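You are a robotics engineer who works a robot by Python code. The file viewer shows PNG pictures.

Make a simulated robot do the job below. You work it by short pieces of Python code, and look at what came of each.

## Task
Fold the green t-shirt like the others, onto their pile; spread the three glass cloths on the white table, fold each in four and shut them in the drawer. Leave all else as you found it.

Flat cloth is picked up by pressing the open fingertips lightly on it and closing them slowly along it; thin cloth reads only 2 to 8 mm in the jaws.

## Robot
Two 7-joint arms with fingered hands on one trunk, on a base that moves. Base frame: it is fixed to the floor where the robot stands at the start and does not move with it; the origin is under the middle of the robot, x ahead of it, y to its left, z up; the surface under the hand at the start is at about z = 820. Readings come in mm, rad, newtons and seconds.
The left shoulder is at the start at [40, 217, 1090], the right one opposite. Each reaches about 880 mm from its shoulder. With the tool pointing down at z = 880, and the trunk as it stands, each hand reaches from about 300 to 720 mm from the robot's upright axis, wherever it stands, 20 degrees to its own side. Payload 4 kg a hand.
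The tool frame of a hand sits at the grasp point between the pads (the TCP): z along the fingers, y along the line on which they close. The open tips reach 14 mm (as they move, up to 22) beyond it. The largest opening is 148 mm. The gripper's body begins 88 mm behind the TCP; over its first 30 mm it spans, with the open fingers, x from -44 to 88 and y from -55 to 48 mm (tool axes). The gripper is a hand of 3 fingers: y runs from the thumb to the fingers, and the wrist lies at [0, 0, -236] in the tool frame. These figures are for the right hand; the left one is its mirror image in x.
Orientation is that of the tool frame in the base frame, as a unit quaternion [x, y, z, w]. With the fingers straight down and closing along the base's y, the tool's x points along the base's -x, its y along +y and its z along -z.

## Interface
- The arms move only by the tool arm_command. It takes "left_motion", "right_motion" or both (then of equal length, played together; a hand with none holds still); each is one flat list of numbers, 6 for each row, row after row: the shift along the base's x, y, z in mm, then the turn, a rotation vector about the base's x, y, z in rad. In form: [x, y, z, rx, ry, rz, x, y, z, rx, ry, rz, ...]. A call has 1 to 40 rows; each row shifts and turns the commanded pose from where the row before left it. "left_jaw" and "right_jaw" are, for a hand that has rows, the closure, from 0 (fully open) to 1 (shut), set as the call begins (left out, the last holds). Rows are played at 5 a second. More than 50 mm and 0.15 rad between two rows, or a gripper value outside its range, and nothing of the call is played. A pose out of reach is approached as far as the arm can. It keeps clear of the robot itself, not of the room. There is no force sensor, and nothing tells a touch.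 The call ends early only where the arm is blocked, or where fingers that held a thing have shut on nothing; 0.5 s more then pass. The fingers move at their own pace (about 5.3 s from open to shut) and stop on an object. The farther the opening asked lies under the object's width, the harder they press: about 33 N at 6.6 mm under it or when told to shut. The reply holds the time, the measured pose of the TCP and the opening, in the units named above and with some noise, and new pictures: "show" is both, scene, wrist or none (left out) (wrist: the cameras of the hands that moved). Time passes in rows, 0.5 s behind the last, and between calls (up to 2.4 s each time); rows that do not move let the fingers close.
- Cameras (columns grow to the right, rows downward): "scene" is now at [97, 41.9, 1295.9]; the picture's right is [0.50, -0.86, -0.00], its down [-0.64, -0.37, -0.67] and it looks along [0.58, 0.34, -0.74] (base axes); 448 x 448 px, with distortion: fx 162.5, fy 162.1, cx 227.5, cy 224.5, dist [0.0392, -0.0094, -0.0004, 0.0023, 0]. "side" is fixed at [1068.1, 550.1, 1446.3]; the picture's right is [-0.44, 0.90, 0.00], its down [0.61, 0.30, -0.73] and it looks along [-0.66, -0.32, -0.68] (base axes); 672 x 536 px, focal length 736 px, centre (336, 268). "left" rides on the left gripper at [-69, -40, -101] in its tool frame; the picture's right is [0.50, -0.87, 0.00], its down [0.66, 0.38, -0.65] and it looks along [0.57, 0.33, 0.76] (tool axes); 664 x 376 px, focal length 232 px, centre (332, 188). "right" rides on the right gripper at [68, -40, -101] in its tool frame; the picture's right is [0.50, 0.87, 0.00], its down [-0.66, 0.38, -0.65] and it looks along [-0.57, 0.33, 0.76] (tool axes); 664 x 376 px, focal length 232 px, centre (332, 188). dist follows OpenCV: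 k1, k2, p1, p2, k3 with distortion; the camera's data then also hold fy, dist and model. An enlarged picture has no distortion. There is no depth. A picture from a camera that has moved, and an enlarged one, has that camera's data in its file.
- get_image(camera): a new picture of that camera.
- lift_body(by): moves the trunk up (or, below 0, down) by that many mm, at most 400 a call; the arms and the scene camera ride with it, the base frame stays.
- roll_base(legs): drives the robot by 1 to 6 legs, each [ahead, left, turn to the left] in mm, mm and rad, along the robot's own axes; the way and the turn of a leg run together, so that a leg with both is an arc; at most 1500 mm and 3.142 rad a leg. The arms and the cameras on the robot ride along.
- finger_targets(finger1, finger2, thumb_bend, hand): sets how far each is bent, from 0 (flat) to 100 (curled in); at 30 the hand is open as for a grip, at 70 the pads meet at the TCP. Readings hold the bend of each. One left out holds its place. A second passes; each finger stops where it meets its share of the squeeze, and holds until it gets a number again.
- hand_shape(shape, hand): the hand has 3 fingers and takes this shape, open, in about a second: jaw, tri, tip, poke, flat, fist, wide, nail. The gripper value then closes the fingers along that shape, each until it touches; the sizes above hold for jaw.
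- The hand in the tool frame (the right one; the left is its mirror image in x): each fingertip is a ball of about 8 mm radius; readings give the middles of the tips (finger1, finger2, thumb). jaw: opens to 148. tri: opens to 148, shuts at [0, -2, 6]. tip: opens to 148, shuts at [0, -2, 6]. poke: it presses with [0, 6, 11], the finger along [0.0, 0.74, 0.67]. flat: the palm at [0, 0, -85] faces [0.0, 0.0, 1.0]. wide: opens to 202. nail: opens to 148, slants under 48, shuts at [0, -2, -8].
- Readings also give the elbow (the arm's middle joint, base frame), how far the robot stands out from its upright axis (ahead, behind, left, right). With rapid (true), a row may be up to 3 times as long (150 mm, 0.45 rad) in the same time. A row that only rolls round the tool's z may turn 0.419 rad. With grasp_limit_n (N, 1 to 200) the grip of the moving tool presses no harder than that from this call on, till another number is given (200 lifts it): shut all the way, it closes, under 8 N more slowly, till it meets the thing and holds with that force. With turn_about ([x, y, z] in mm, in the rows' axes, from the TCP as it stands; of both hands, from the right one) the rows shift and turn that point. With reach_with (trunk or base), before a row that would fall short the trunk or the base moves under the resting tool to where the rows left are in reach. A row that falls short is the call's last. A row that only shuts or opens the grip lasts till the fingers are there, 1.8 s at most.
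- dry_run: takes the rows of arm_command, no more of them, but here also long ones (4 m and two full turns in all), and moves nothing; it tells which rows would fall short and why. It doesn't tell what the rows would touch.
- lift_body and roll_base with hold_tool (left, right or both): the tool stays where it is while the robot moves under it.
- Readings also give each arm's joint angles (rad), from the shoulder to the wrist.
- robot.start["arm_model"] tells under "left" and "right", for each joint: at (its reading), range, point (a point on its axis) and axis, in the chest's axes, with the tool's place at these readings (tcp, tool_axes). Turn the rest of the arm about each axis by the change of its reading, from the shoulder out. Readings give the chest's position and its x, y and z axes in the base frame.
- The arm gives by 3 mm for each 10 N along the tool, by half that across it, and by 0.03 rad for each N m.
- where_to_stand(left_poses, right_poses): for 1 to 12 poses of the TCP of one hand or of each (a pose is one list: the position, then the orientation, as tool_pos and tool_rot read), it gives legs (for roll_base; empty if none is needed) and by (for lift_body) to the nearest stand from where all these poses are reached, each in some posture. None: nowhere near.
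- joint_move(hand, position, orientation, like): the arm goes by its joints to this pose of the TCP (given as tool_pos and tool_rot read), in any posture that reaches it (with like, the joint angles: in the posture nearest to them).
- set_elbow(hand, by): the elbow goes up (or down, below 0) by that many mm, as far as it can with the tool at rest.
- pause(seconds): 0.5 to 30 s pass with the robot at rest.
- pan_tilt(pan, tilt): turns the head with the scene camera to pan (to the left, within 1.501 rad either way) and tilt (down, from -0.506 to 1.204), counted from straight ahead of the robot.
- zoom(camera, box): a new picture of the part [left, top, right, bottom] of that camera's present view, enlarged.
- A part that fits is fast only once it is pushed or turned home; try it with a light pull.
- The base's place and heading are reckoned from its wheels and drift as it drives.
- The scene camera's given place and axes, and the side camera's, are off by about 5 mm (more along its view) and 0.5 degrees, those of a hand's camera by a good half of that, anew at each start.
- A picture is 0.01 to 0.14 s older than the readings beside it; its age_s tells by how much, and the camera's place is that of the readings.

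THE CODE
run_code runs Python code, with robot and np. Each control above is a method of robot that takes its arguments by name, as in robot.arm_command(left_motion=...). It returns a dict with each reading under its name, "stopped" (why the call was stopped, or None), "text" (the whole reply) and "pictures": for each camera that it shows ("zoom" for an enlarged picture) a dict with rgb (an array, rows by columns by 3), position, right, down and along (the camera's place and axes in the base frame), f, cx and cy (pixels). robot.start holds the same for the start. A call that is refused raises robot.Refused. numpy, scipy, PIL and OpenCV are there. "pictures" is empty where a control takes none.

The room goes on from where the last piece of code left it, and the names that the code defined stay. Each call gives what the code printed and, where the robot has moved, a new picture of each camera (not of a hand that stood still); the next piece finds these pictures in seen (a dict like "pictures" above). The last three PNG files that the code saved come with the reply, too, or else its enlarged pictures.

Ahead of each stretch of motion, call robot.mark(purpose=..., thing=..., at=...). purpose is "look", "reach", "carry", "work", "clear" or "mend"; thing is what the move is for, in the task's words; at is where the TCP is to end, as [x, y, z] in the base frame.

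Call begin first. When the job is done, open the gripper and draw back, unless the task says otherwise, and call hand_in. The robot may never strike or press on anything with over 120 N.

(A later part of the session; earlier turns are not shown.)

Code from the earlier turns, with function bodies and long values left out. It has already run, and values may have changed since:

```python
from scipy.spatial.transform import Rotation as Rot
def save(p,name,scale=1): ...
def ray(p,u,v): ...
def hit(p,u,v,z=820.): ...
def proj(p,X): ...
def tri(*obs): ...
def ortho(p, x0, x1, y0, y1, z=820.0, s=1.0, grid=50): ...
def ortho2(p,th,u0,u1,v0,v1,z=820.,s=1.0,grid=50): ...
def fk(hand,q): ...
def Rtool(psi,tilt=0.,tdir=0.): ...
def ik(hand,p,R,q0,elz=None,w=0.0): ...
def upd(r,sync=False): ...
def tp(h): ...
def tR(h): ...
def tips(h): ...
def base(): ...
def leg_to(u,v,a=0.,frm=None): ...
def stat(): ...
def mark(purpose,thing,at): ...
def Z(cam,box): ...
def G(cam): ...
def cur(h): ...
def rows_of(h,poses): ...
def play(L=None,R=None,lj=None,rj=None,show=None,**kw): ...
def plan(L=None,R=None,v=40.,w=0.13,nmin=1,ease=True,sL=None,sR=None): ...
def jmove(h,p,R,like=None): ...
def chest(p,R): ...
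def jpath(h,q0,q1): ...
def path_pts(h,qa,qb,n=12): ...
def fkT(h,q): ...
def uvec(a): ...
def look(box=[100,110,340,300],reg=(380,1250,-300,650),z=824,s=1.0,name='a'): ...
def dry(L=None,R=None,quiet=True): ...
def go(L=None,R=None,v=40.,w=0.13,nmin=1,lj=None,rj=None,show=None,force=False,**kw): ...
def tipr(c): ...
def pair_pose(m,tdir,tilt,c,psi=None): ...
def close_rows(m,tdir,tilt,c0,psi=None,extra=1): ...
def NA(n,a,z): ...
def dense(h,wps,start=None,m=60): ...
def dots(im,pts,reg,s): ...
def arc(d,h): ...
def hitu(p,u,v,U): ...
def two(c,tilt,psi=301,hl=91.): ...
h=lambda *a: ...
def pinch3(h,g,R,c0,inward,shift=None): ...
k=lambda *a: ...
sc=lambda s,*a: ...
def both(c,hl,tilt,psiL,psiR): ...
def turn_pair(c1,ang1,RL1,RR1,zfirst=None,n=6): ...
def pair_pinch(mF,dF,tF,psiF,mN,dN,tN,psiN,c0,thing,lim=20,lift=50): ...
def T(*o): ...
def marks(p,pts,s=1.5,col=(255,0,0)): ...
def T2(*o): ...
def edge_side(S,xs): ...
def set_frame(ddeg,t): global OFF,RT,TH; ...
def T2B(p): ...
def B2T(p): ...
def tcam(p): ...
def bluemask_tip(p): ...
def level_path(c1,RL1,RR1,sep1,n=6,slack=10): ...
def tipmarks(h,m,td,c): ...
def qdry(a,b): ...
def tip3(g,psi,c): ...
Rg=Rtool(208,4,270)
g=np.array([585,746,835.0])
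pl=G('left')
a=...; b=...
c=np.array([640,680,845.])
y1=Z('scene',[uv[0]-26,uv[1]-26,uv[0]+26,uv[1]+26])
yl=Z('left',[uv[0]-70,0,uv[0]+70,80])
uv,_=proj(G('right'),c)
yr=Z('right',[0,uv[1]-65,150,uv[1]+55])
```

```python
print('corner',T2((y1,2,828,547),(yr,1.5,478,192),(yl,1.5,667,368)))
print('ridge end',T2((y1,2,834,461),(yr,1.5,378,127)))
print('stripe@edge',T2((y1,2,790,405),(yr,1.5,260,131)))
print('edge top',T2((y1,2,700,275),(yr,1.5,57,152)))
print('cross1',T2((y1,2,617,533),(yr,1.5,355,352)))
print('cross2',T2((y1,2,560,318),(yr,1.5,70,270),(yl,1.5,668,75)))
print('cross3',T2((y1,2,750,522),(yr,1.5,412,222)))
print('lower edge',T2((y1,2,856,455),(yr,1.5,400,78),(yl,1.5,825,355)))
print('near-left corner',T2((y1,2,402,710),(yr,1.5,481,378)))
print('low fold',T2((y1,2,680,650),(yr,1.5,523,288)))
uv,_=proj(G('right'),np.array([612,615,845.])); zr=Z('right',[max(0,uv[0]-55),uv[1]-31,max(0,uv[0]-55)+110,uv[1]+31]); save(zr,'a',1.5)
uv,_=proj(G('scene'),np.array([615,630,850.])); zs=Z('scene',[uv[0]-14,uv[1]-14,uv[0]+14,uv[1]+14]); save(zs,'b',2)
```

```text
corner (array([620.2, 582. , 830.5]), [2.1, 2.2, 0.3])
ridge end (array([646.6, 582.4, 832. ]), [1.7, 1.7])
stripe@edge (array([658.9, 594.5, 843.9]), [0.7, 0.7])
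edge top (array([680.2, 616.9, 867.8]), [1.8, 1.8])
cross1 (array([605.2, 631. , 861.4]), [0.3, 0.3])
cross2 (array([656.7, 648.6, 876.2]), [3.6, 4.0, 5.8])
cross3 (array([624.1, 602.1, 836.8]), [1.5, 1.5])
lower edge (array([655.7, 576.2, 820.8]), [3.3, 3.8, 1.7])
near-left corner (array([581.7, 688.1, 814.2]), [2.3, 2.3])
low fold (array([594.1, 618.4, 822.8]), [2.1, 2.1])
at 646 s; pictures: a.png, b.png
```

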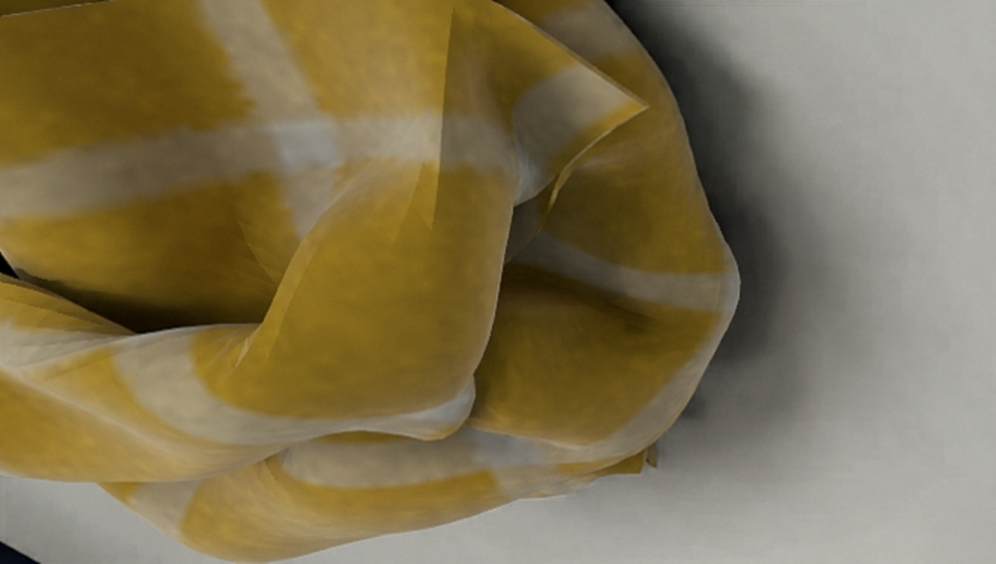

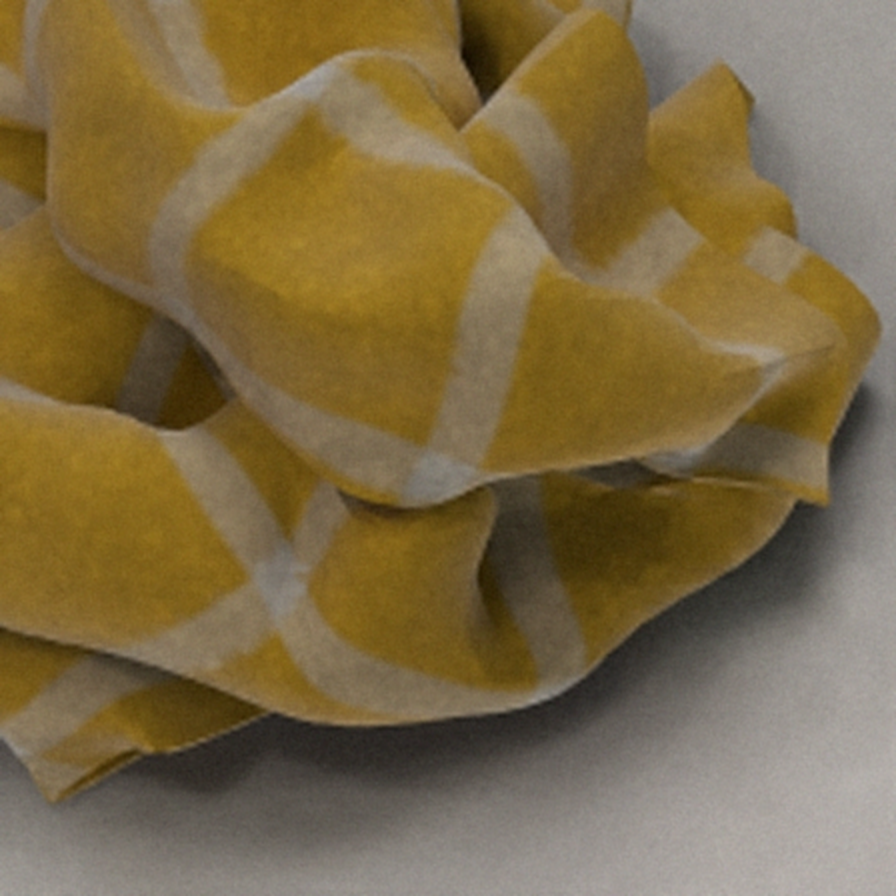

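```python
print('[25,54]',T2((yr,1.5,300,212),(yl,1.5,695,225)))
print('[25,25]',T2((y1,2,790,468),(yr,1.5,375,208)))
a,b=plan(L=[([640,740,1250],Rtool(208,30,320)),([590,800,1100],Rtool(205,20,280))],
         R=[([580,430,985],Rtool(185,5,30)),([625,575,930],Rtool(163)),([631,597,895],Rtool(160))],v=38)
print(dry(a,b),len(a))
if qdry(a,b):
    mark('mend','yellow glass cloth',[633,600,842])
    play(a,b,lj=0.72,rj=0.76); stat()
    pr=G('right'); uv,_=proj(pr,np.array([633,600,840.])); print(uv)
    zr=Z('right',[uv[0]-95,uv[1]-65,uv[0]+95,uv[1]+45]); save(zr,'a',1.5)
    pl=G('left'); uv,_=proj(pl,np.array([633,600,840.])); print(uv)
```

```text
[25,54] (array([641.6, 614.3, 845. ]), [0.6, 0.6])
[25,25] (array([631.4, 591.1, 848.2]), [2.7, 2.7])
True 14
t 649.7 stopped None base [107.39 513.88   0.  ] chest 1223.2
left tcp [ 590.29  800.8  1100.  ] cmd [ 590.  800. 1100.] open 42.0 bend [58.0, 59.0, 58.0] q [1.695, 1.065, -1.414, 1.766, 2.491, -1.864, -1.367]
right tcp [630.75 598.42 895.7 ] cmd [631. 597. 895.] open 35.4 bend [60.0, 61.0, 61.0] q [1.593, -0.098, -1.944, 1.164, 2.161, -1.47, -1.134]
[328.36 132.92]
[350.29 112.63]
at 650 s; pictures: scene, right, left, side, a.png
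```

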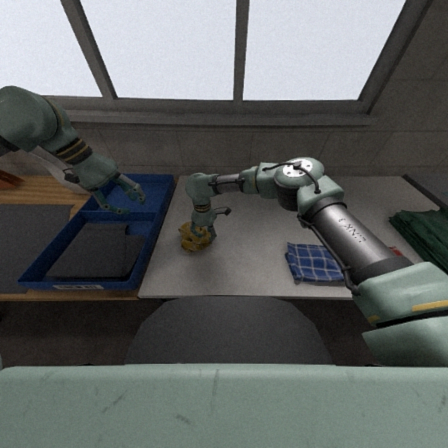

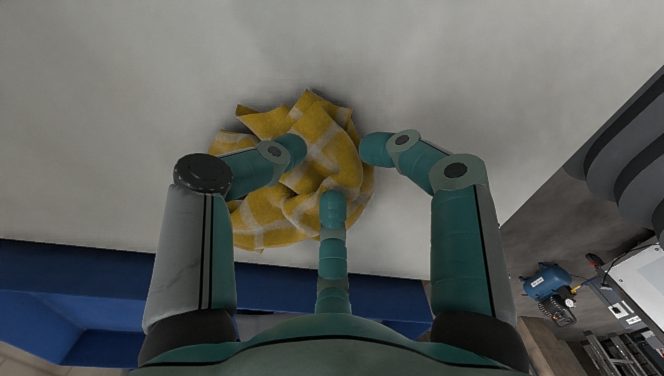

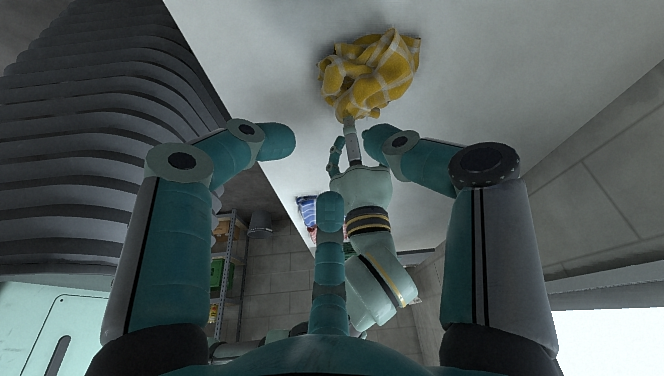

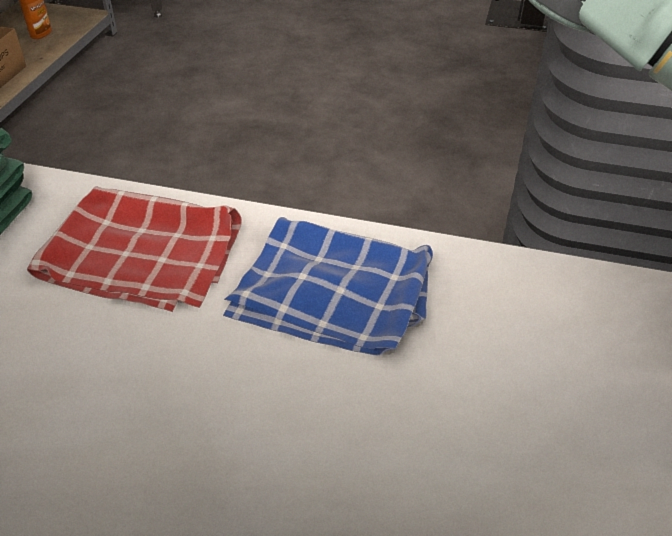

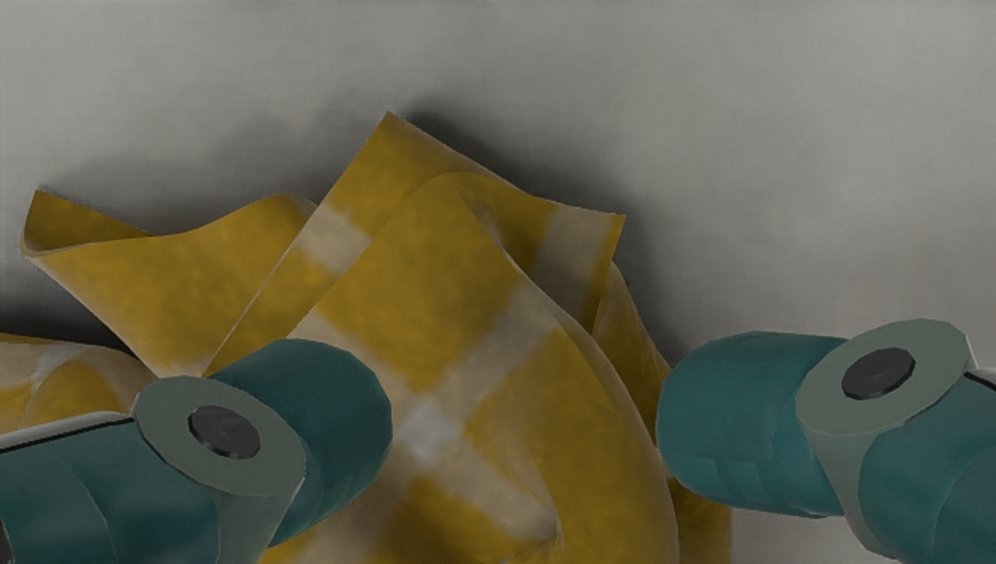

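```python
print('corner',T2((y1,2,828,547),(zr,1.5,625,215)),T2((yr,1.5,478,192),(zr,1.5,625,215)))
print('[25,54]',T2((yr,1.5,300,212),(zr,1.5,425,428)))
print('[25,25]',T2((yr,1.5,375,208),(zr,1.5,532,300)),T2((y1,2,790,468),(zr,1.5,532,300)))
print('ridge end',T2((yr,1.5,378,127),(zr,1.5,455,178)))
print('lower',T2((yr,1.5,400,78),(zr,1.5,389,112)),T2((y1,2,856,455),(zr,1.5,389,112)))
g=np.array([633,600,836.]); pts=tip3(g,160,0.76)+[g]
save(marks(zr,pts),'a'); save(marks(y1,pts,2),'b')
```

```text
corner (array([618.8, 581.7, 835.4]), [0.7, 0.7]) (array([618.1, 583.5, 828.1]), [0.7, 0.7])
[25,54] (array([641.4, 613.8, 845.1]), [0.5, 0.5])
[25,25] (array([629.7, 590.7, 846.2]), [0.4, 0.4]) (array([631.1, 590. , 851.5]), [1.8, 1.8])
ridge end (array([643.8, 580.8, 832.3]), [1.4, 1.4])
lower (array([653.4, 579.4, 815.6]), [0.2, 0.2]) (array([652.9, 576.6, 827.9]), [1.2, 1.2])
at 650 s; pictures: a.png, b.png
```

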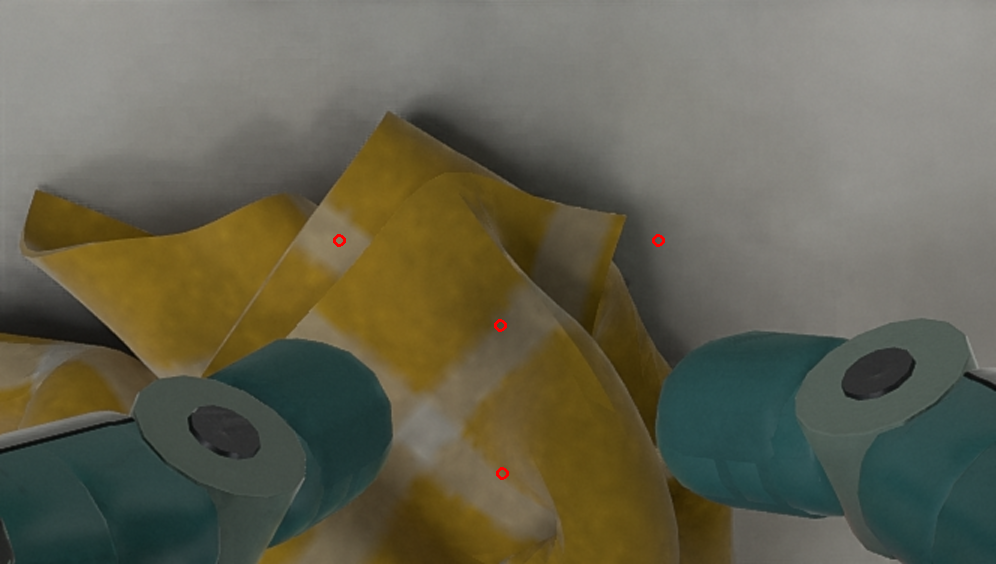

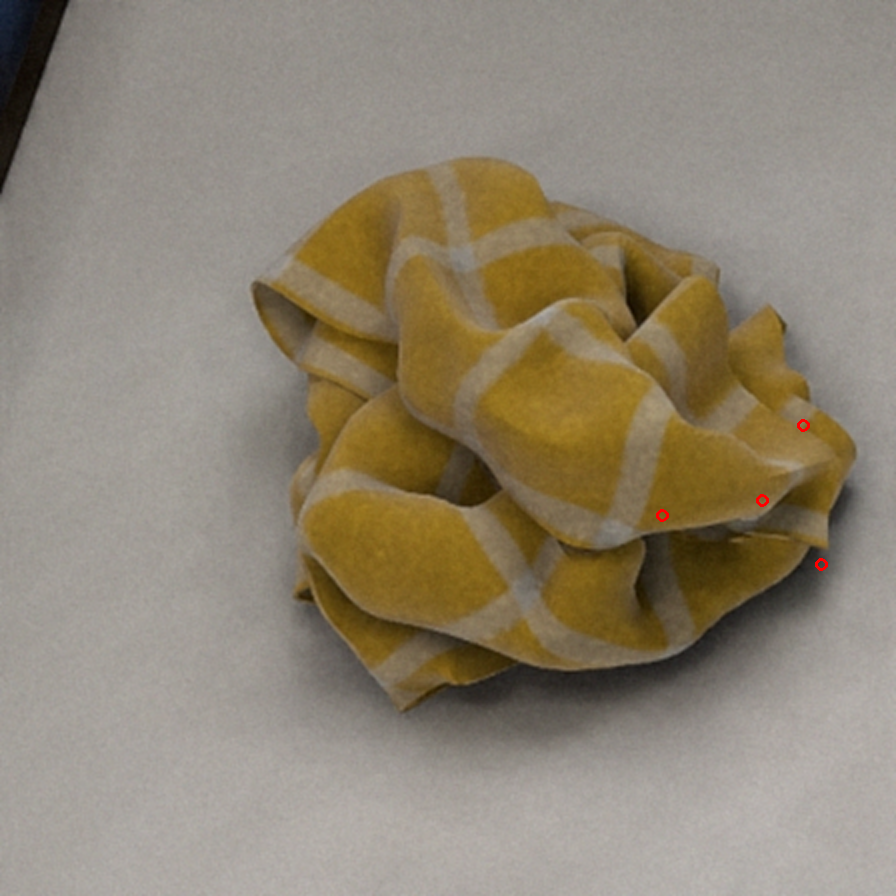

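```python
Rg=Rtool(153); g=np.array([627,600,842.5])
_,b=plan(R=[(g+[0,0,22],Rg),(g,Rg)],v=16)
play(None,b); print(tips('right'))
mark('work','yellow glass cloth (pinch corner)',g)
play(None,[(g,Rg)]*8,rj=1,grasp_limit_n=25); stat()
mark('work','yellow glass cloth (spread)',[660,420,1350])
go(R=[([627,585,920],Rg)],v=22); stat()
save(Z('right',[235,80,425,200]),'a',1.5)
uv,_=proj(G('scene'),np.array([625,610,880.]))
save(Z('scene',[uv[0]-30,uv[1]-30,uv[0]+30,uv[1]+30]),'b',1.5)
```

```text
[[605.5  586.7  837.06]
 [625.74 626.56 837.53]
 [650.47 589.33 837.51]]
t 654.7 stopped None base [107.39 513.88   0.  ] chest 1222.5
left tcp [ 590.4   800.88 1100.  ] cmd [ 590.  800. 1100.] open 42.0 bend [58.0, 59.0, 58.0] q [1.716, 1.066, -1.443, 1.765, 2.492, -1.848, -1.377]
right tcp [627.08 601.27 843.2 ] cmd [627.  600.  842.5] open 0.0 bend [69.0, 68.0, 70.0] q [1.51, -0.133, -2.009, 1.096, 2.105, -1.375, -1.07]
t 656.2 stopped None base [107.39 513.88   0.  ] chest 1222.5
left tcp [ 590.42  800.98 1100.  ] cmd [ 590.  800. 1100.] open 42.0 bend [58.0, 59.0, 58.0] q [1.716, 1.066, -1.443, 1.765, 2.492, -1.848, -1.379]
right tcp [626.84 586.81 920.5 ] cmd [627. 585. 920.] open 0.0 bend [69.0, 68.0, 70.0] q [1.658, -0.058, -1.95, 1.244, 2.208, -1.473, -0.997]
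at 657 s; pictures: scene, right, side, a.png, b.png
```

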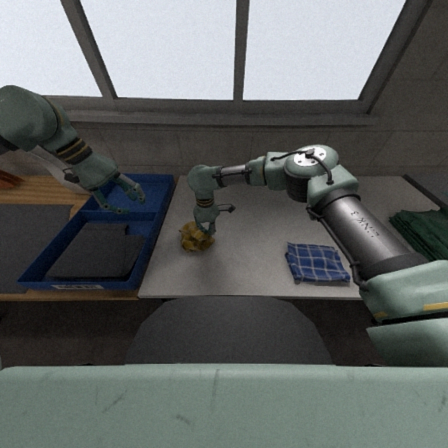

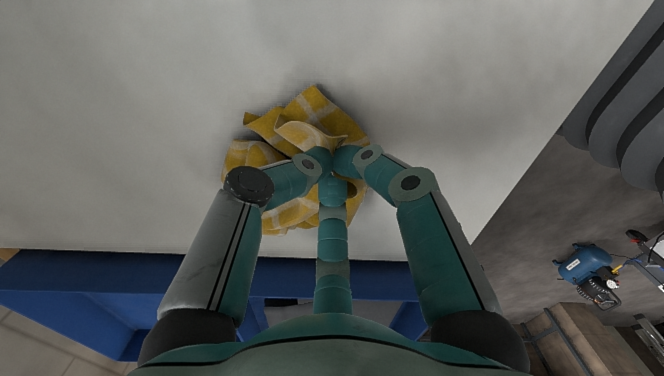

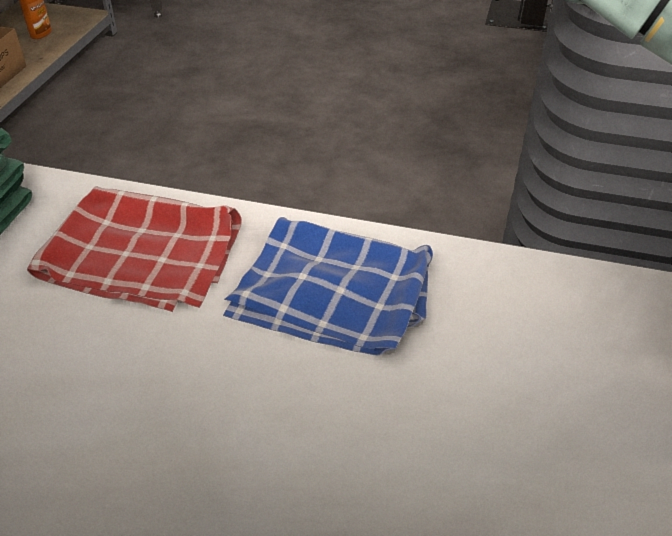

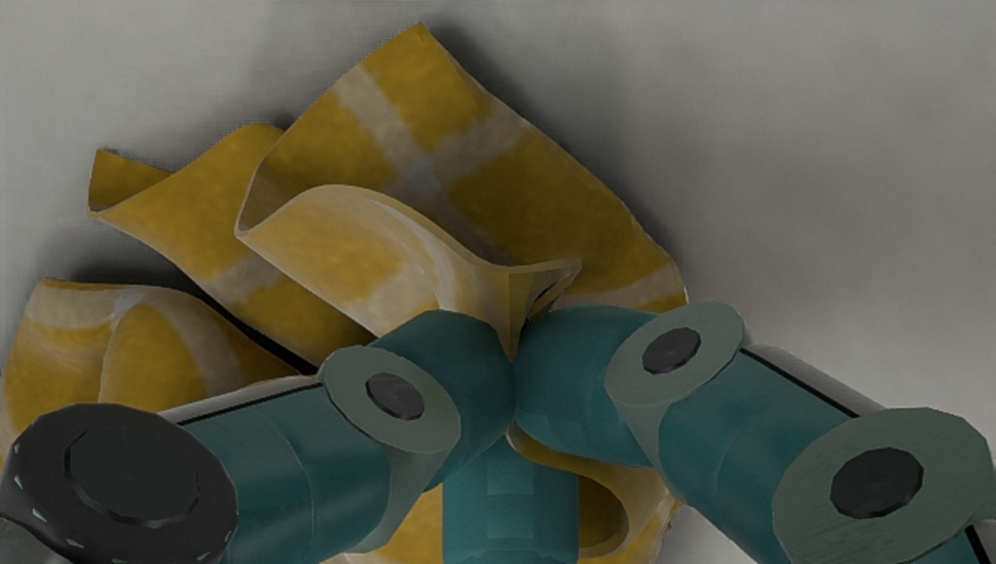

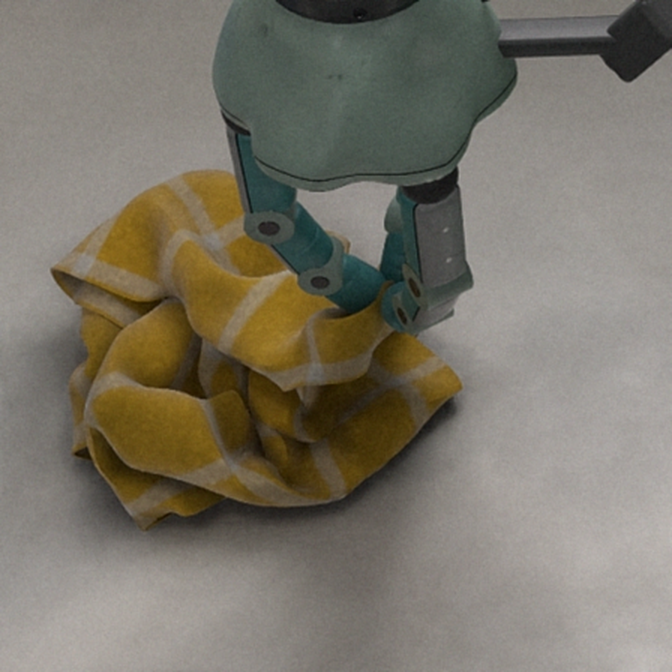

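```python
_,b=plan(R=[([640,570,1020],Rtool(153,6,30)),([660,520,1200],Rtool(153,24,20)),([675,460,1350],Rtool(153,38,15))],v=26)
print(dry(None,b),len(b))
if qdry(None,b):
    play(None,b); stat()
    save(G('left'),'a',1.5)
    uv,_=proj(G('scene'),np.array([675,460,1100.]))
    save(Z('scene',[uv[0]-80,uv[1]-80,uv[0]+80,uv[1]+80]),'b',2)
```

```text
True 19
t 661.5 stopped None base [107.39 513.88   0.  ] chest 1223.0
left tcp [ 590.4   800.88 1100.  ] cmd [ 590.  800. 1100.] open 42.0 bend [58.0, 59.0, 58.0] q [1.714, 1.066, -1.442, 1.761, 2.492, -1.847, -1.382]
right tcp [ 674.56  460.9  1350.2 ] cmd [ 675.  460. 1350.] open 0.0 bend [69.0, 68.0, 70.0] q [2.347, 0.384, -1.71, 1.522, 2.243, -1.607, -1.028]
at 662 s; pictures: scene, right, side, a.png, b.png
```

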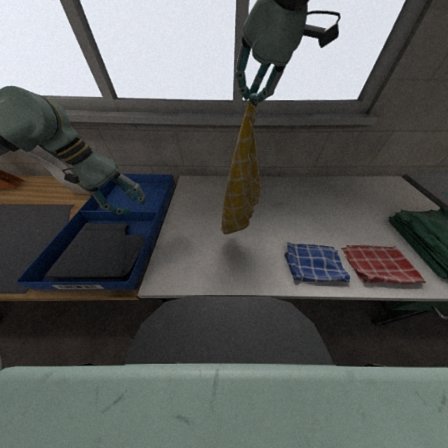

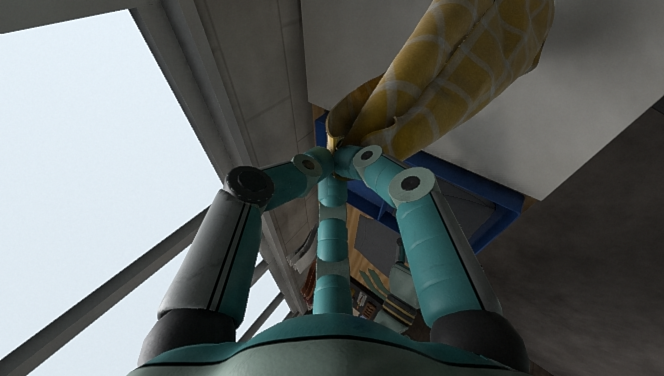

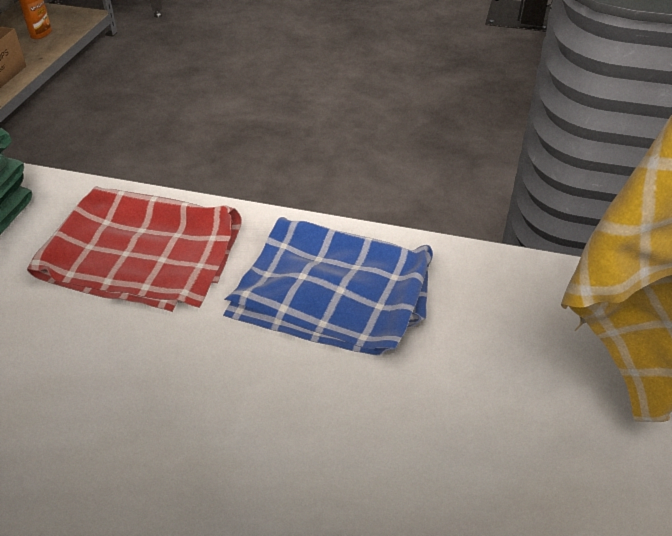

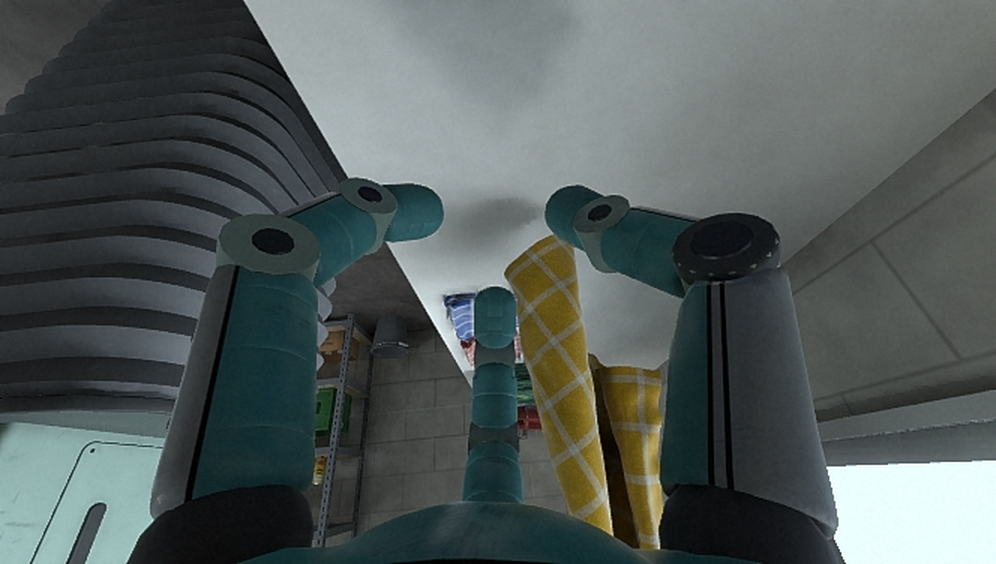

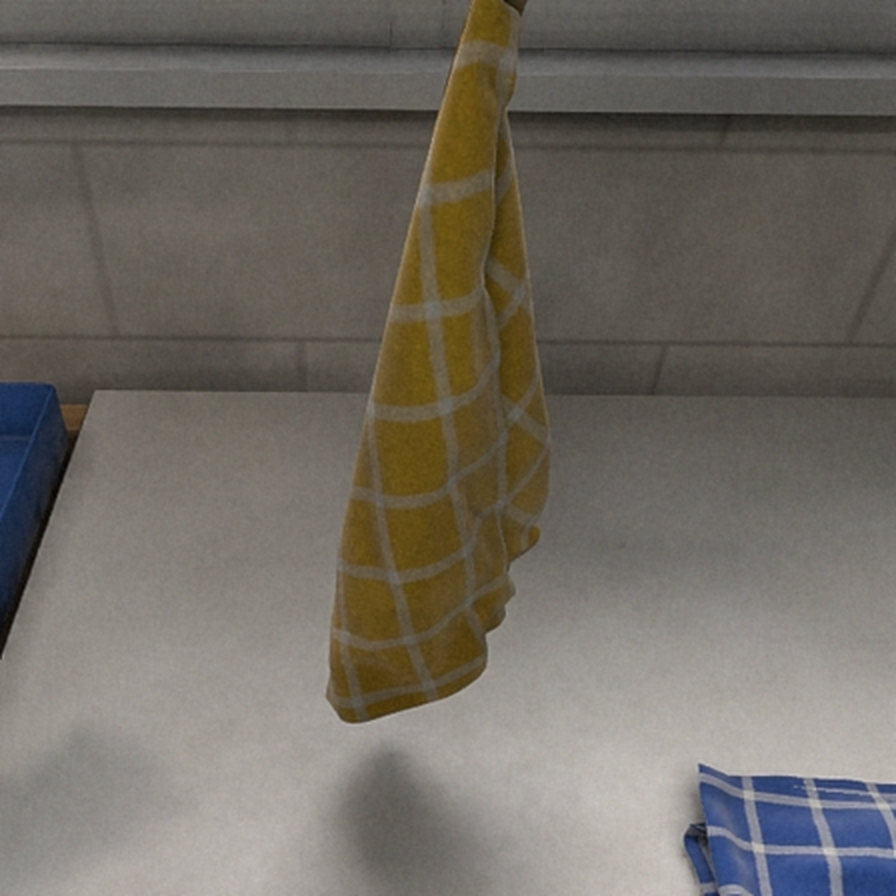

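```python
uv,_=proj(G('scene'),np.array([660,460,1000.]))
hs=Z('scene',[uv[0]-45,uv[1]-50,uv[0]+45,uv[1]+40]); save(hs,'a',2)
hd=Z('side',[452,230,672,440]); save(hd,'b',1.5)
hl_=Z('left',[290,140,520,376]); save(hl_,'c',1.5)
print(hs['rgb'].shape,hd['rgb'].shape,hl_['rgb'].shape)
```

```text
(448, 448, 3) (536, 672, 3) (376, 664, 3)
at 666 s; pictures: a.png, b.png, c.png
```

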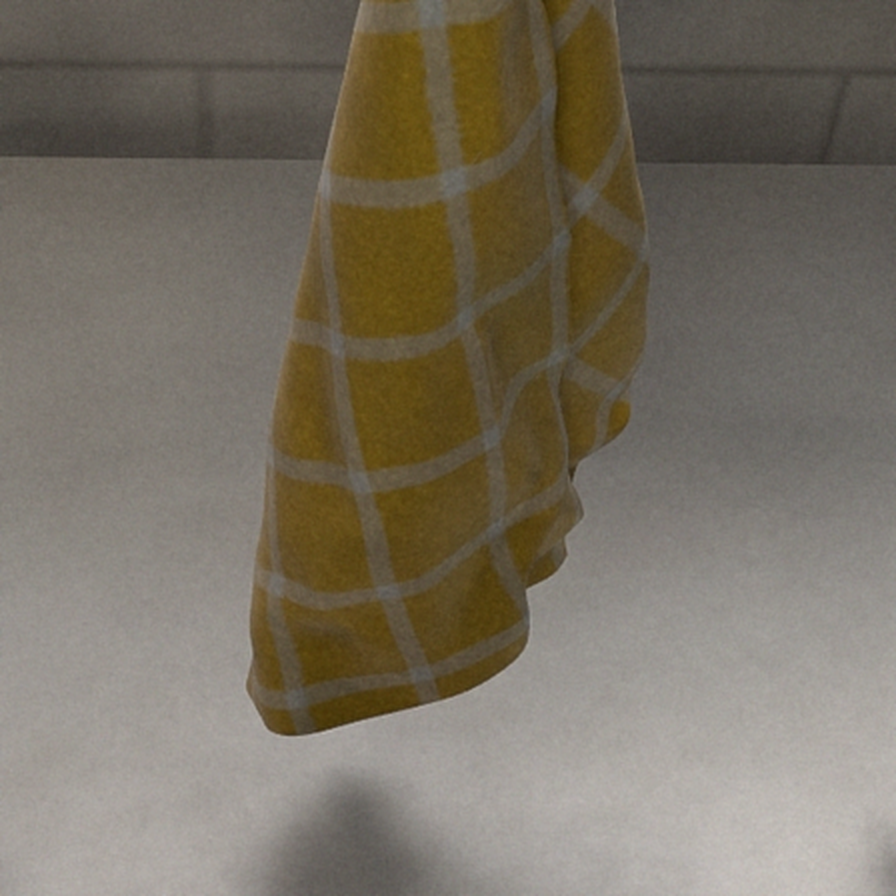

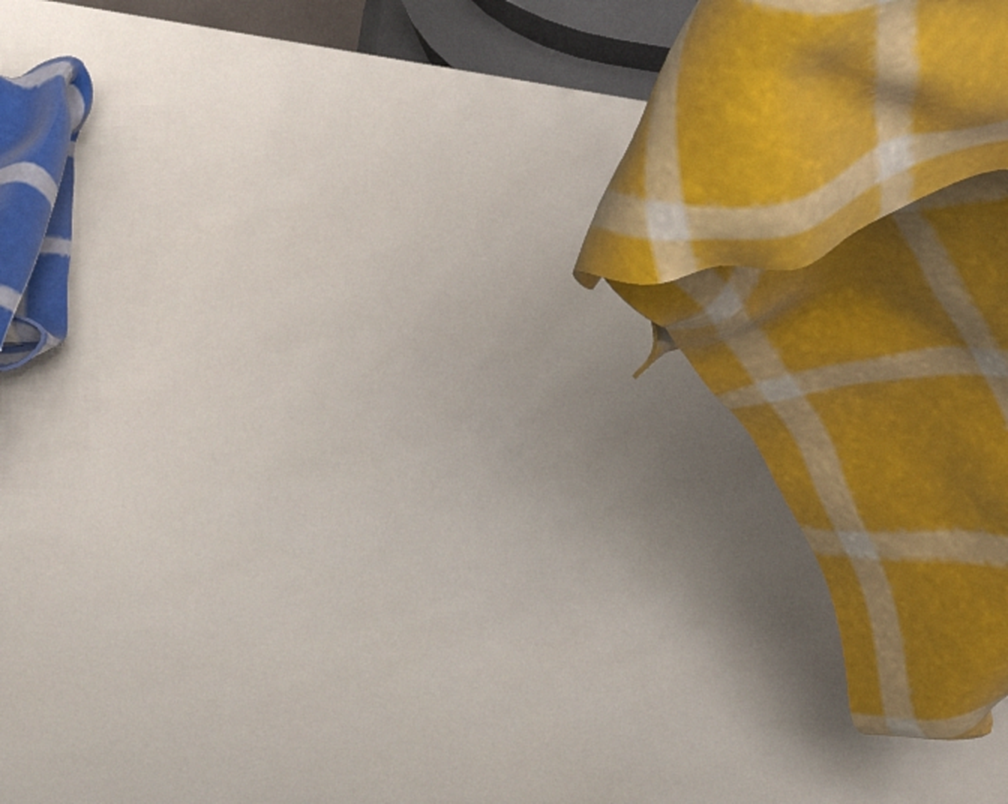

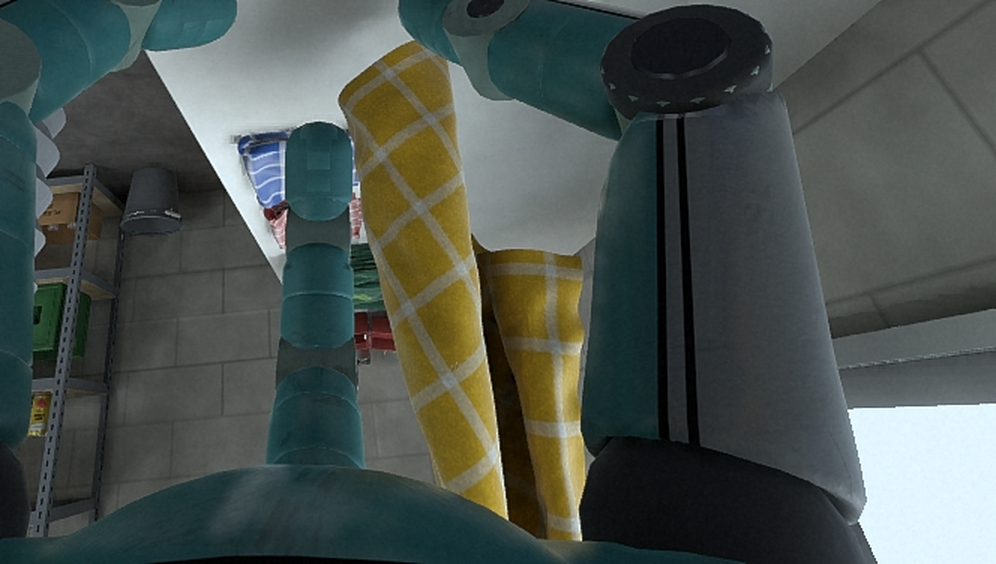

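```python
X,e=T2((hs,2,565,558),(hd,1.5,636,377)); print(X,e)
print('bottom',T2((hs,2,528,650),(hd,1.5,0,0)))
uv,_=proj(G('right'),X); print(uv)
hr=Z('right',[uv[0]-75,max(0,uv[1]-45),uv[0]+75,max(0,uv[1]-45)+85]); save(marks(hr,[X]),'a')
uv,_=proj(G('scene'),X); hs2=Z('scene',[uv[0]-16,uv[1]-18,uv[0]+16,uv[1]+14]); save(marks(hs2,[X],2),'b')
uv,_=proj(G('side'),X); hd2=Z('side',[uv[0]-50,uv[1]-55,uv[0]+50,uv[1]+25]); save(marks(hd2,[X]),'c')
```

```text
[669.8 415.8 958.4] [3.9, 3.9]
bottom (array([615.2, 343.9, 977.9]), [89.3, 89.3])
[519.02 -24.7 ]
at 669 s; pictures: a.png, b.png, c.png
```

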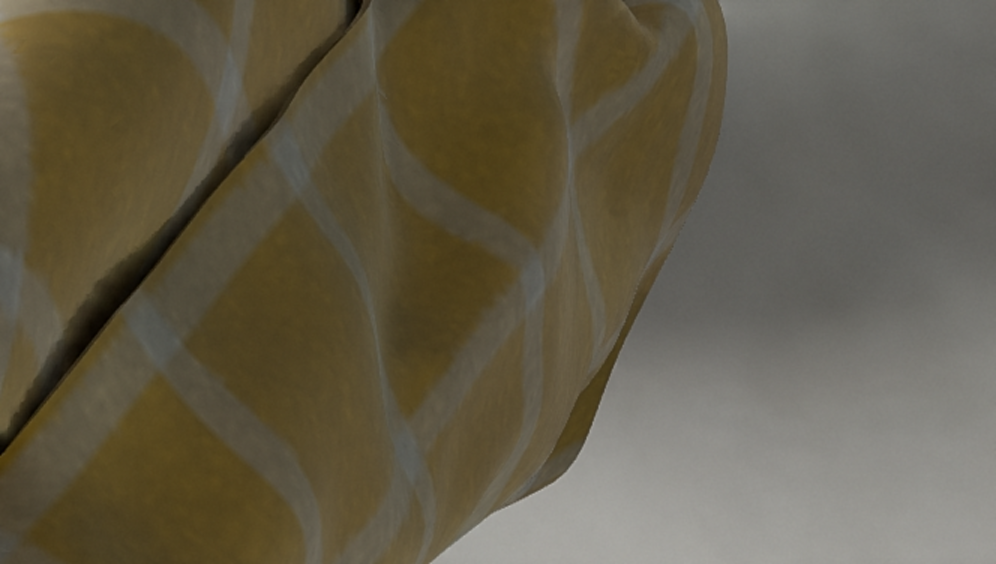

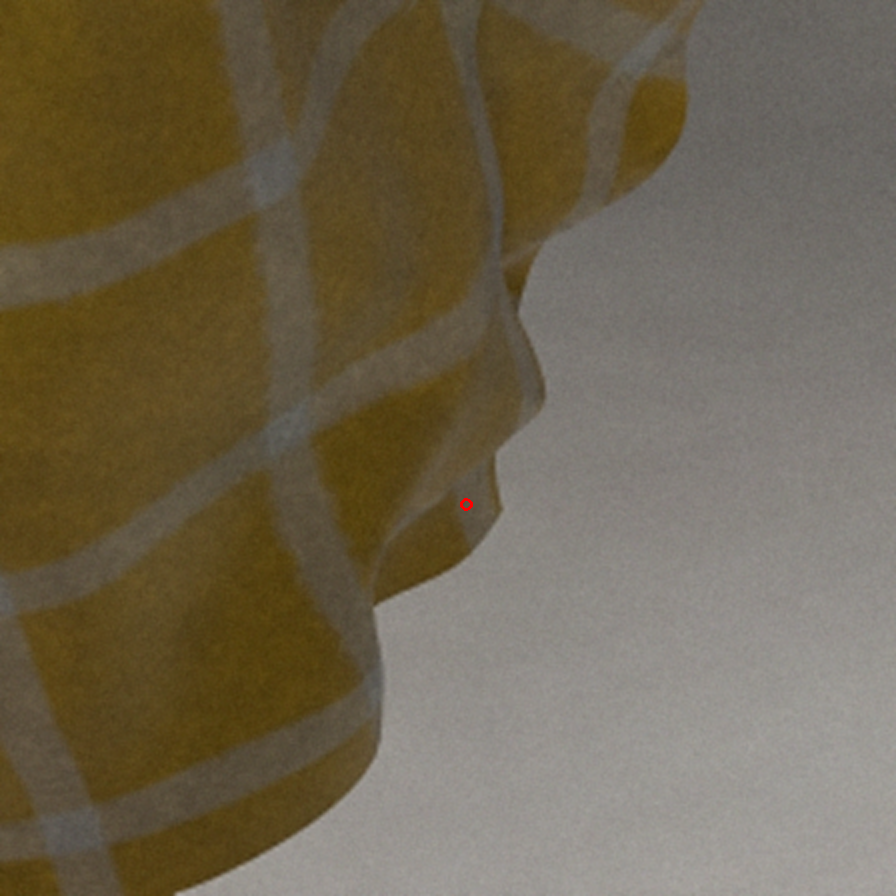

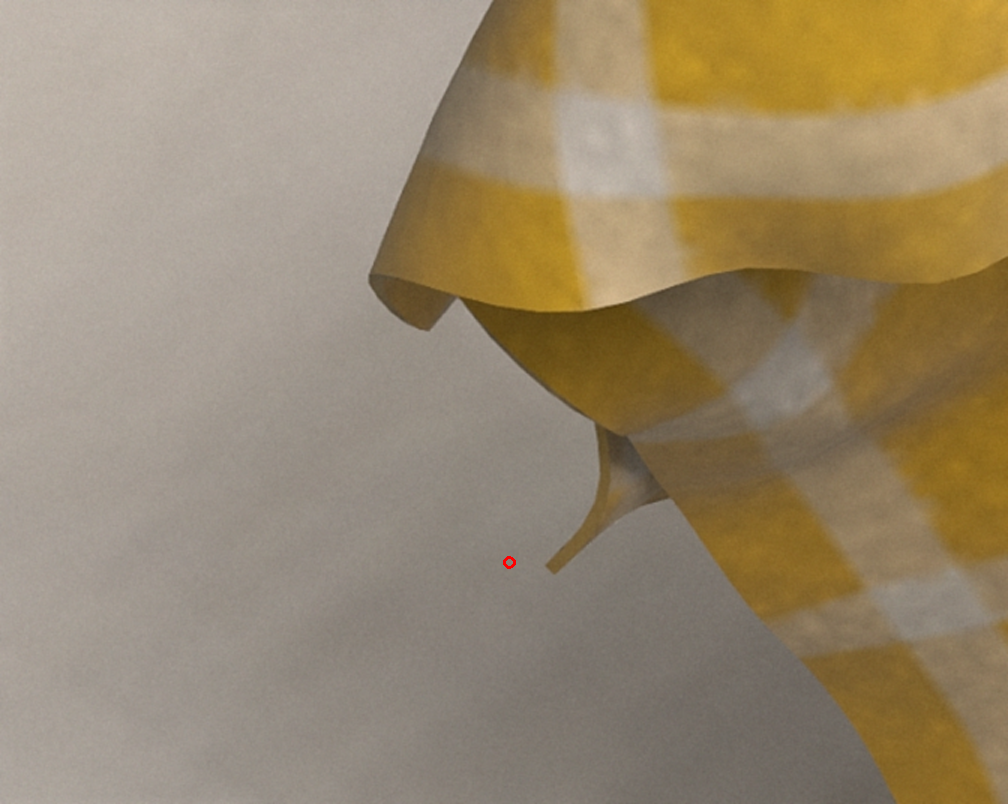

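```python
print('corner',T2((hs2,2,500,512),(hd2,1.5,550,570)))
print('[403,5]',T2((hs2,2,543,400),(hd2,1.5,600,440)))
for q in [(460,298),(520,365),(600,425),(640,450),(700,530)]:
    print('back edge',q,T2((hs2,2,520,315),(hd2,1.5,*q)))
print('far lobe',T2((hs2,2,685,140),(hd2,1.5,372,275)))
p0,R0=cur('right')
def yawpath(th,p1,n=8):
    return [(p0+(np.array(p1,float)-p0)*s,Rot.from_euler('z',np.radians(th*s)).as_matrix()@R0) for s in np.linspace(0,1,n+1)[1:]]
for th,p1 in [(110,[600,470,1350]),(100,[600,470,1350]),(110,[580,470,1360]),(120,[570,470,1360]),(-150,[560,380,1350])]:
    _,b=plan(R=yawpath(th,p1)); print(th,p1,dry(None,b))
```

```text
corner (array([669. , 415.2, 958.6]), [4.1, 4.1])
[403,5] (array([671.8, 413.3, 978.7]), [6.1, 6.1])
back edge (460, 298) (array([673.4, 408.2, 991.9]), [3.6, 3.6])
back edge (520, 365) (array([676.8, 410.7, 989.2]), [0.4, 0.4])
back edge (600, 425) (array([679.5, 414.1, 987.3]), [3.5, 3.5])
back edge (640, 450) (array([680.6, 415.8, 986.6]), [5.4, 5.4])
back edge (700, 530) (array([684.8, 418.3, 983.4]), [8.7, 8.7])
far lobe (array([ 690.2,  392. , 1009.9]), [2.5, 2.5])
dry: right hand would fall short: row 12, 13, 14, 15, 16 (row 12: joint 5 at its end (1 is at the shoulder); short by 2.0 mm and 0.052 rad; another posture of the arm reaches the last pose; with reach_with the robot looks for a place from which the rows are in reach)
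right 
110 [600, 470, 1350] False
dry: right hand would fall short: row 13, 14, 15 (row 13: joint 5 at its end (1 is at the shoulder); short by 8.0 mm and 0.14 rad; another posture of the arm reaches the last pose; with reach_with the robot looks for a place from which the rows are in reach)
right 
100 [600, 470, 1350] False
dry: right hand would fall short: row 12, 13, 14, 15, 16 (row 12: joint 5 at its end (1 is at the shoulder); short by 4.0 mm and 0.07 rad; another posture of the arm reaches the last pose; with reach_with the robot looks for a place from which the rows are in reach)
right 
110 [580, 470, 1360] False
dry: right hand would fall short: row 13, 14, 15, 16, 17, 18 (row 13: joint 5 at its end (1 is at the shoulder); short by 7.0 mm and 0.122 rad; another posture of the arm reaches the last pose; with reach_with the robot looks for a place from which the rows are in reach)
right 
120 [570, 470, 1360] False
dry: right hand would fall short: row 12, 13, 14, 15, 16, 17, 18, 19, 20, 21, 22 (row 12: joint 5 at its end (1 is at the shoulder); short by 7.0 mm and 0.122 rad; no clear posture reaches the last pose from here; it does with the base 300.0 mm ahead and 0.0 to the left; with reach_with the robot looks for a place from which the rows are in reach)
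right 
-150 [560, 380, 1350] False
at 671 s; pictures: scene, side
```

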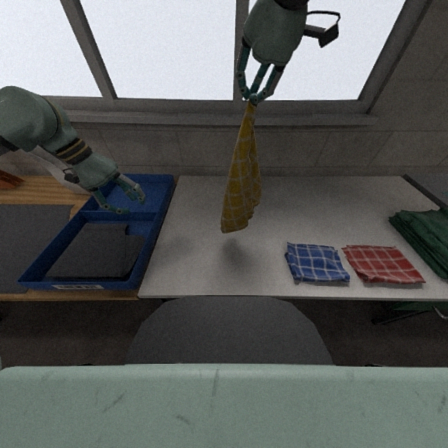

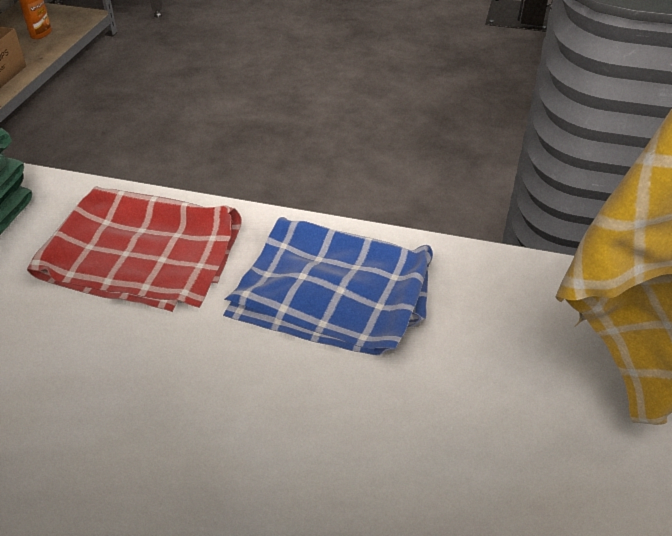

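```python
for th,p1 in [(-65,[660,400,1460]),(-75,[660,380,1460]),(-55,[680,400,1460]),(-65,[650,380,1490])]:
    _,b=plan(R=yawpath(th,p1)); print(th,p1,dry(None,b))
for psi in (150,210,270,330):
  for tilt in (115,135):
    a,_=plan(L=[([560,700,1060],Rtool((205+psi)/2,65,305)),([560,520,1030],Rtool(psi,tilt,330)),([625,420,1085],Rtool(psi,tilt,330))]); print(psi,tilt,len(a),dry(a,None))
```

```text
-65 [660, 400, 1460] True
dry: right hand would fall short: row 12 (row 12: joint 5 at its end (1 is at the shoulder); short by 5.0 mm and 0.052 rad; another posture of the arm reaches the last pose; with reach_with the robot looks for a place from which the rows are in reach)
right 
-75 [660, 380, 1460] False
-55 [680, 400, 1460] True
-65 [650, 380, 1490] True
150 115 23 True
150 135 25 True
210 115 19 True
210 135 22 True
dry: left hand would fall short: row 17 (row 17: the arm would meet the robot's body; short by 25.0 mm and 0.0 rad; another posture of the arm reaches the last pose; with reach_with the robot looks for a place from which the rows are in reach)
left 
270 115 20 False
270 135 22 True
330 115 24 True
330 135 25 True
at 674 s; pictures: scene, side
```

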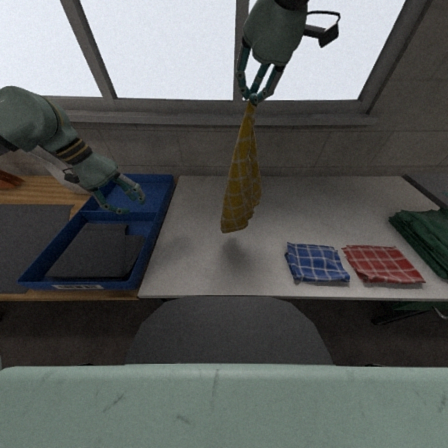

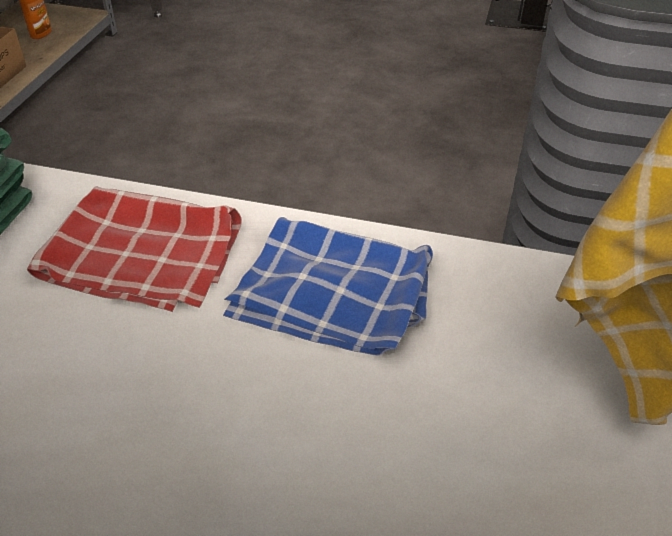

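```python
_,b=plan(R=yawpath(-65,[660,390,1485]),v=22,w=0.07); print(len(b),dry(None,b))
if qdry(None,b):
    mark('work','yellow glass cloth (spread)',b[-1][0])
    play(None,b); stat()
    uv,_=proj(G('scene'),np.array([640,400,1150.]))
    hs=Z('scene',[uv[0]-60,uv[1]-60,uv[0]+60,uv[1]+60]); save(hs,'a',2)
```

```text
18 True
t 680.6 stopped None base [107.39 513.88   0.  ] chest 1222.0
left tcp [ 590.22  800.4  1100.2 ] cmd [ 590.  800. 1100.] open 42.0 bend [58.0, 59.0, 58.0] q [1.717, 1.065, -1.443, 1.763, 2.494, -1.85, -1.377]
right tcp [ 660.6   390.95 1486.3 ] cmd [ 660.  390. 1485.] open 0.0 bend [69.0, 68.0, 70.0] q [2.44, -0.241, -2.009, 0.208, 2.857, -2.733, -0.211]
at 681 s; pictures: scene, right, side, a.png
```

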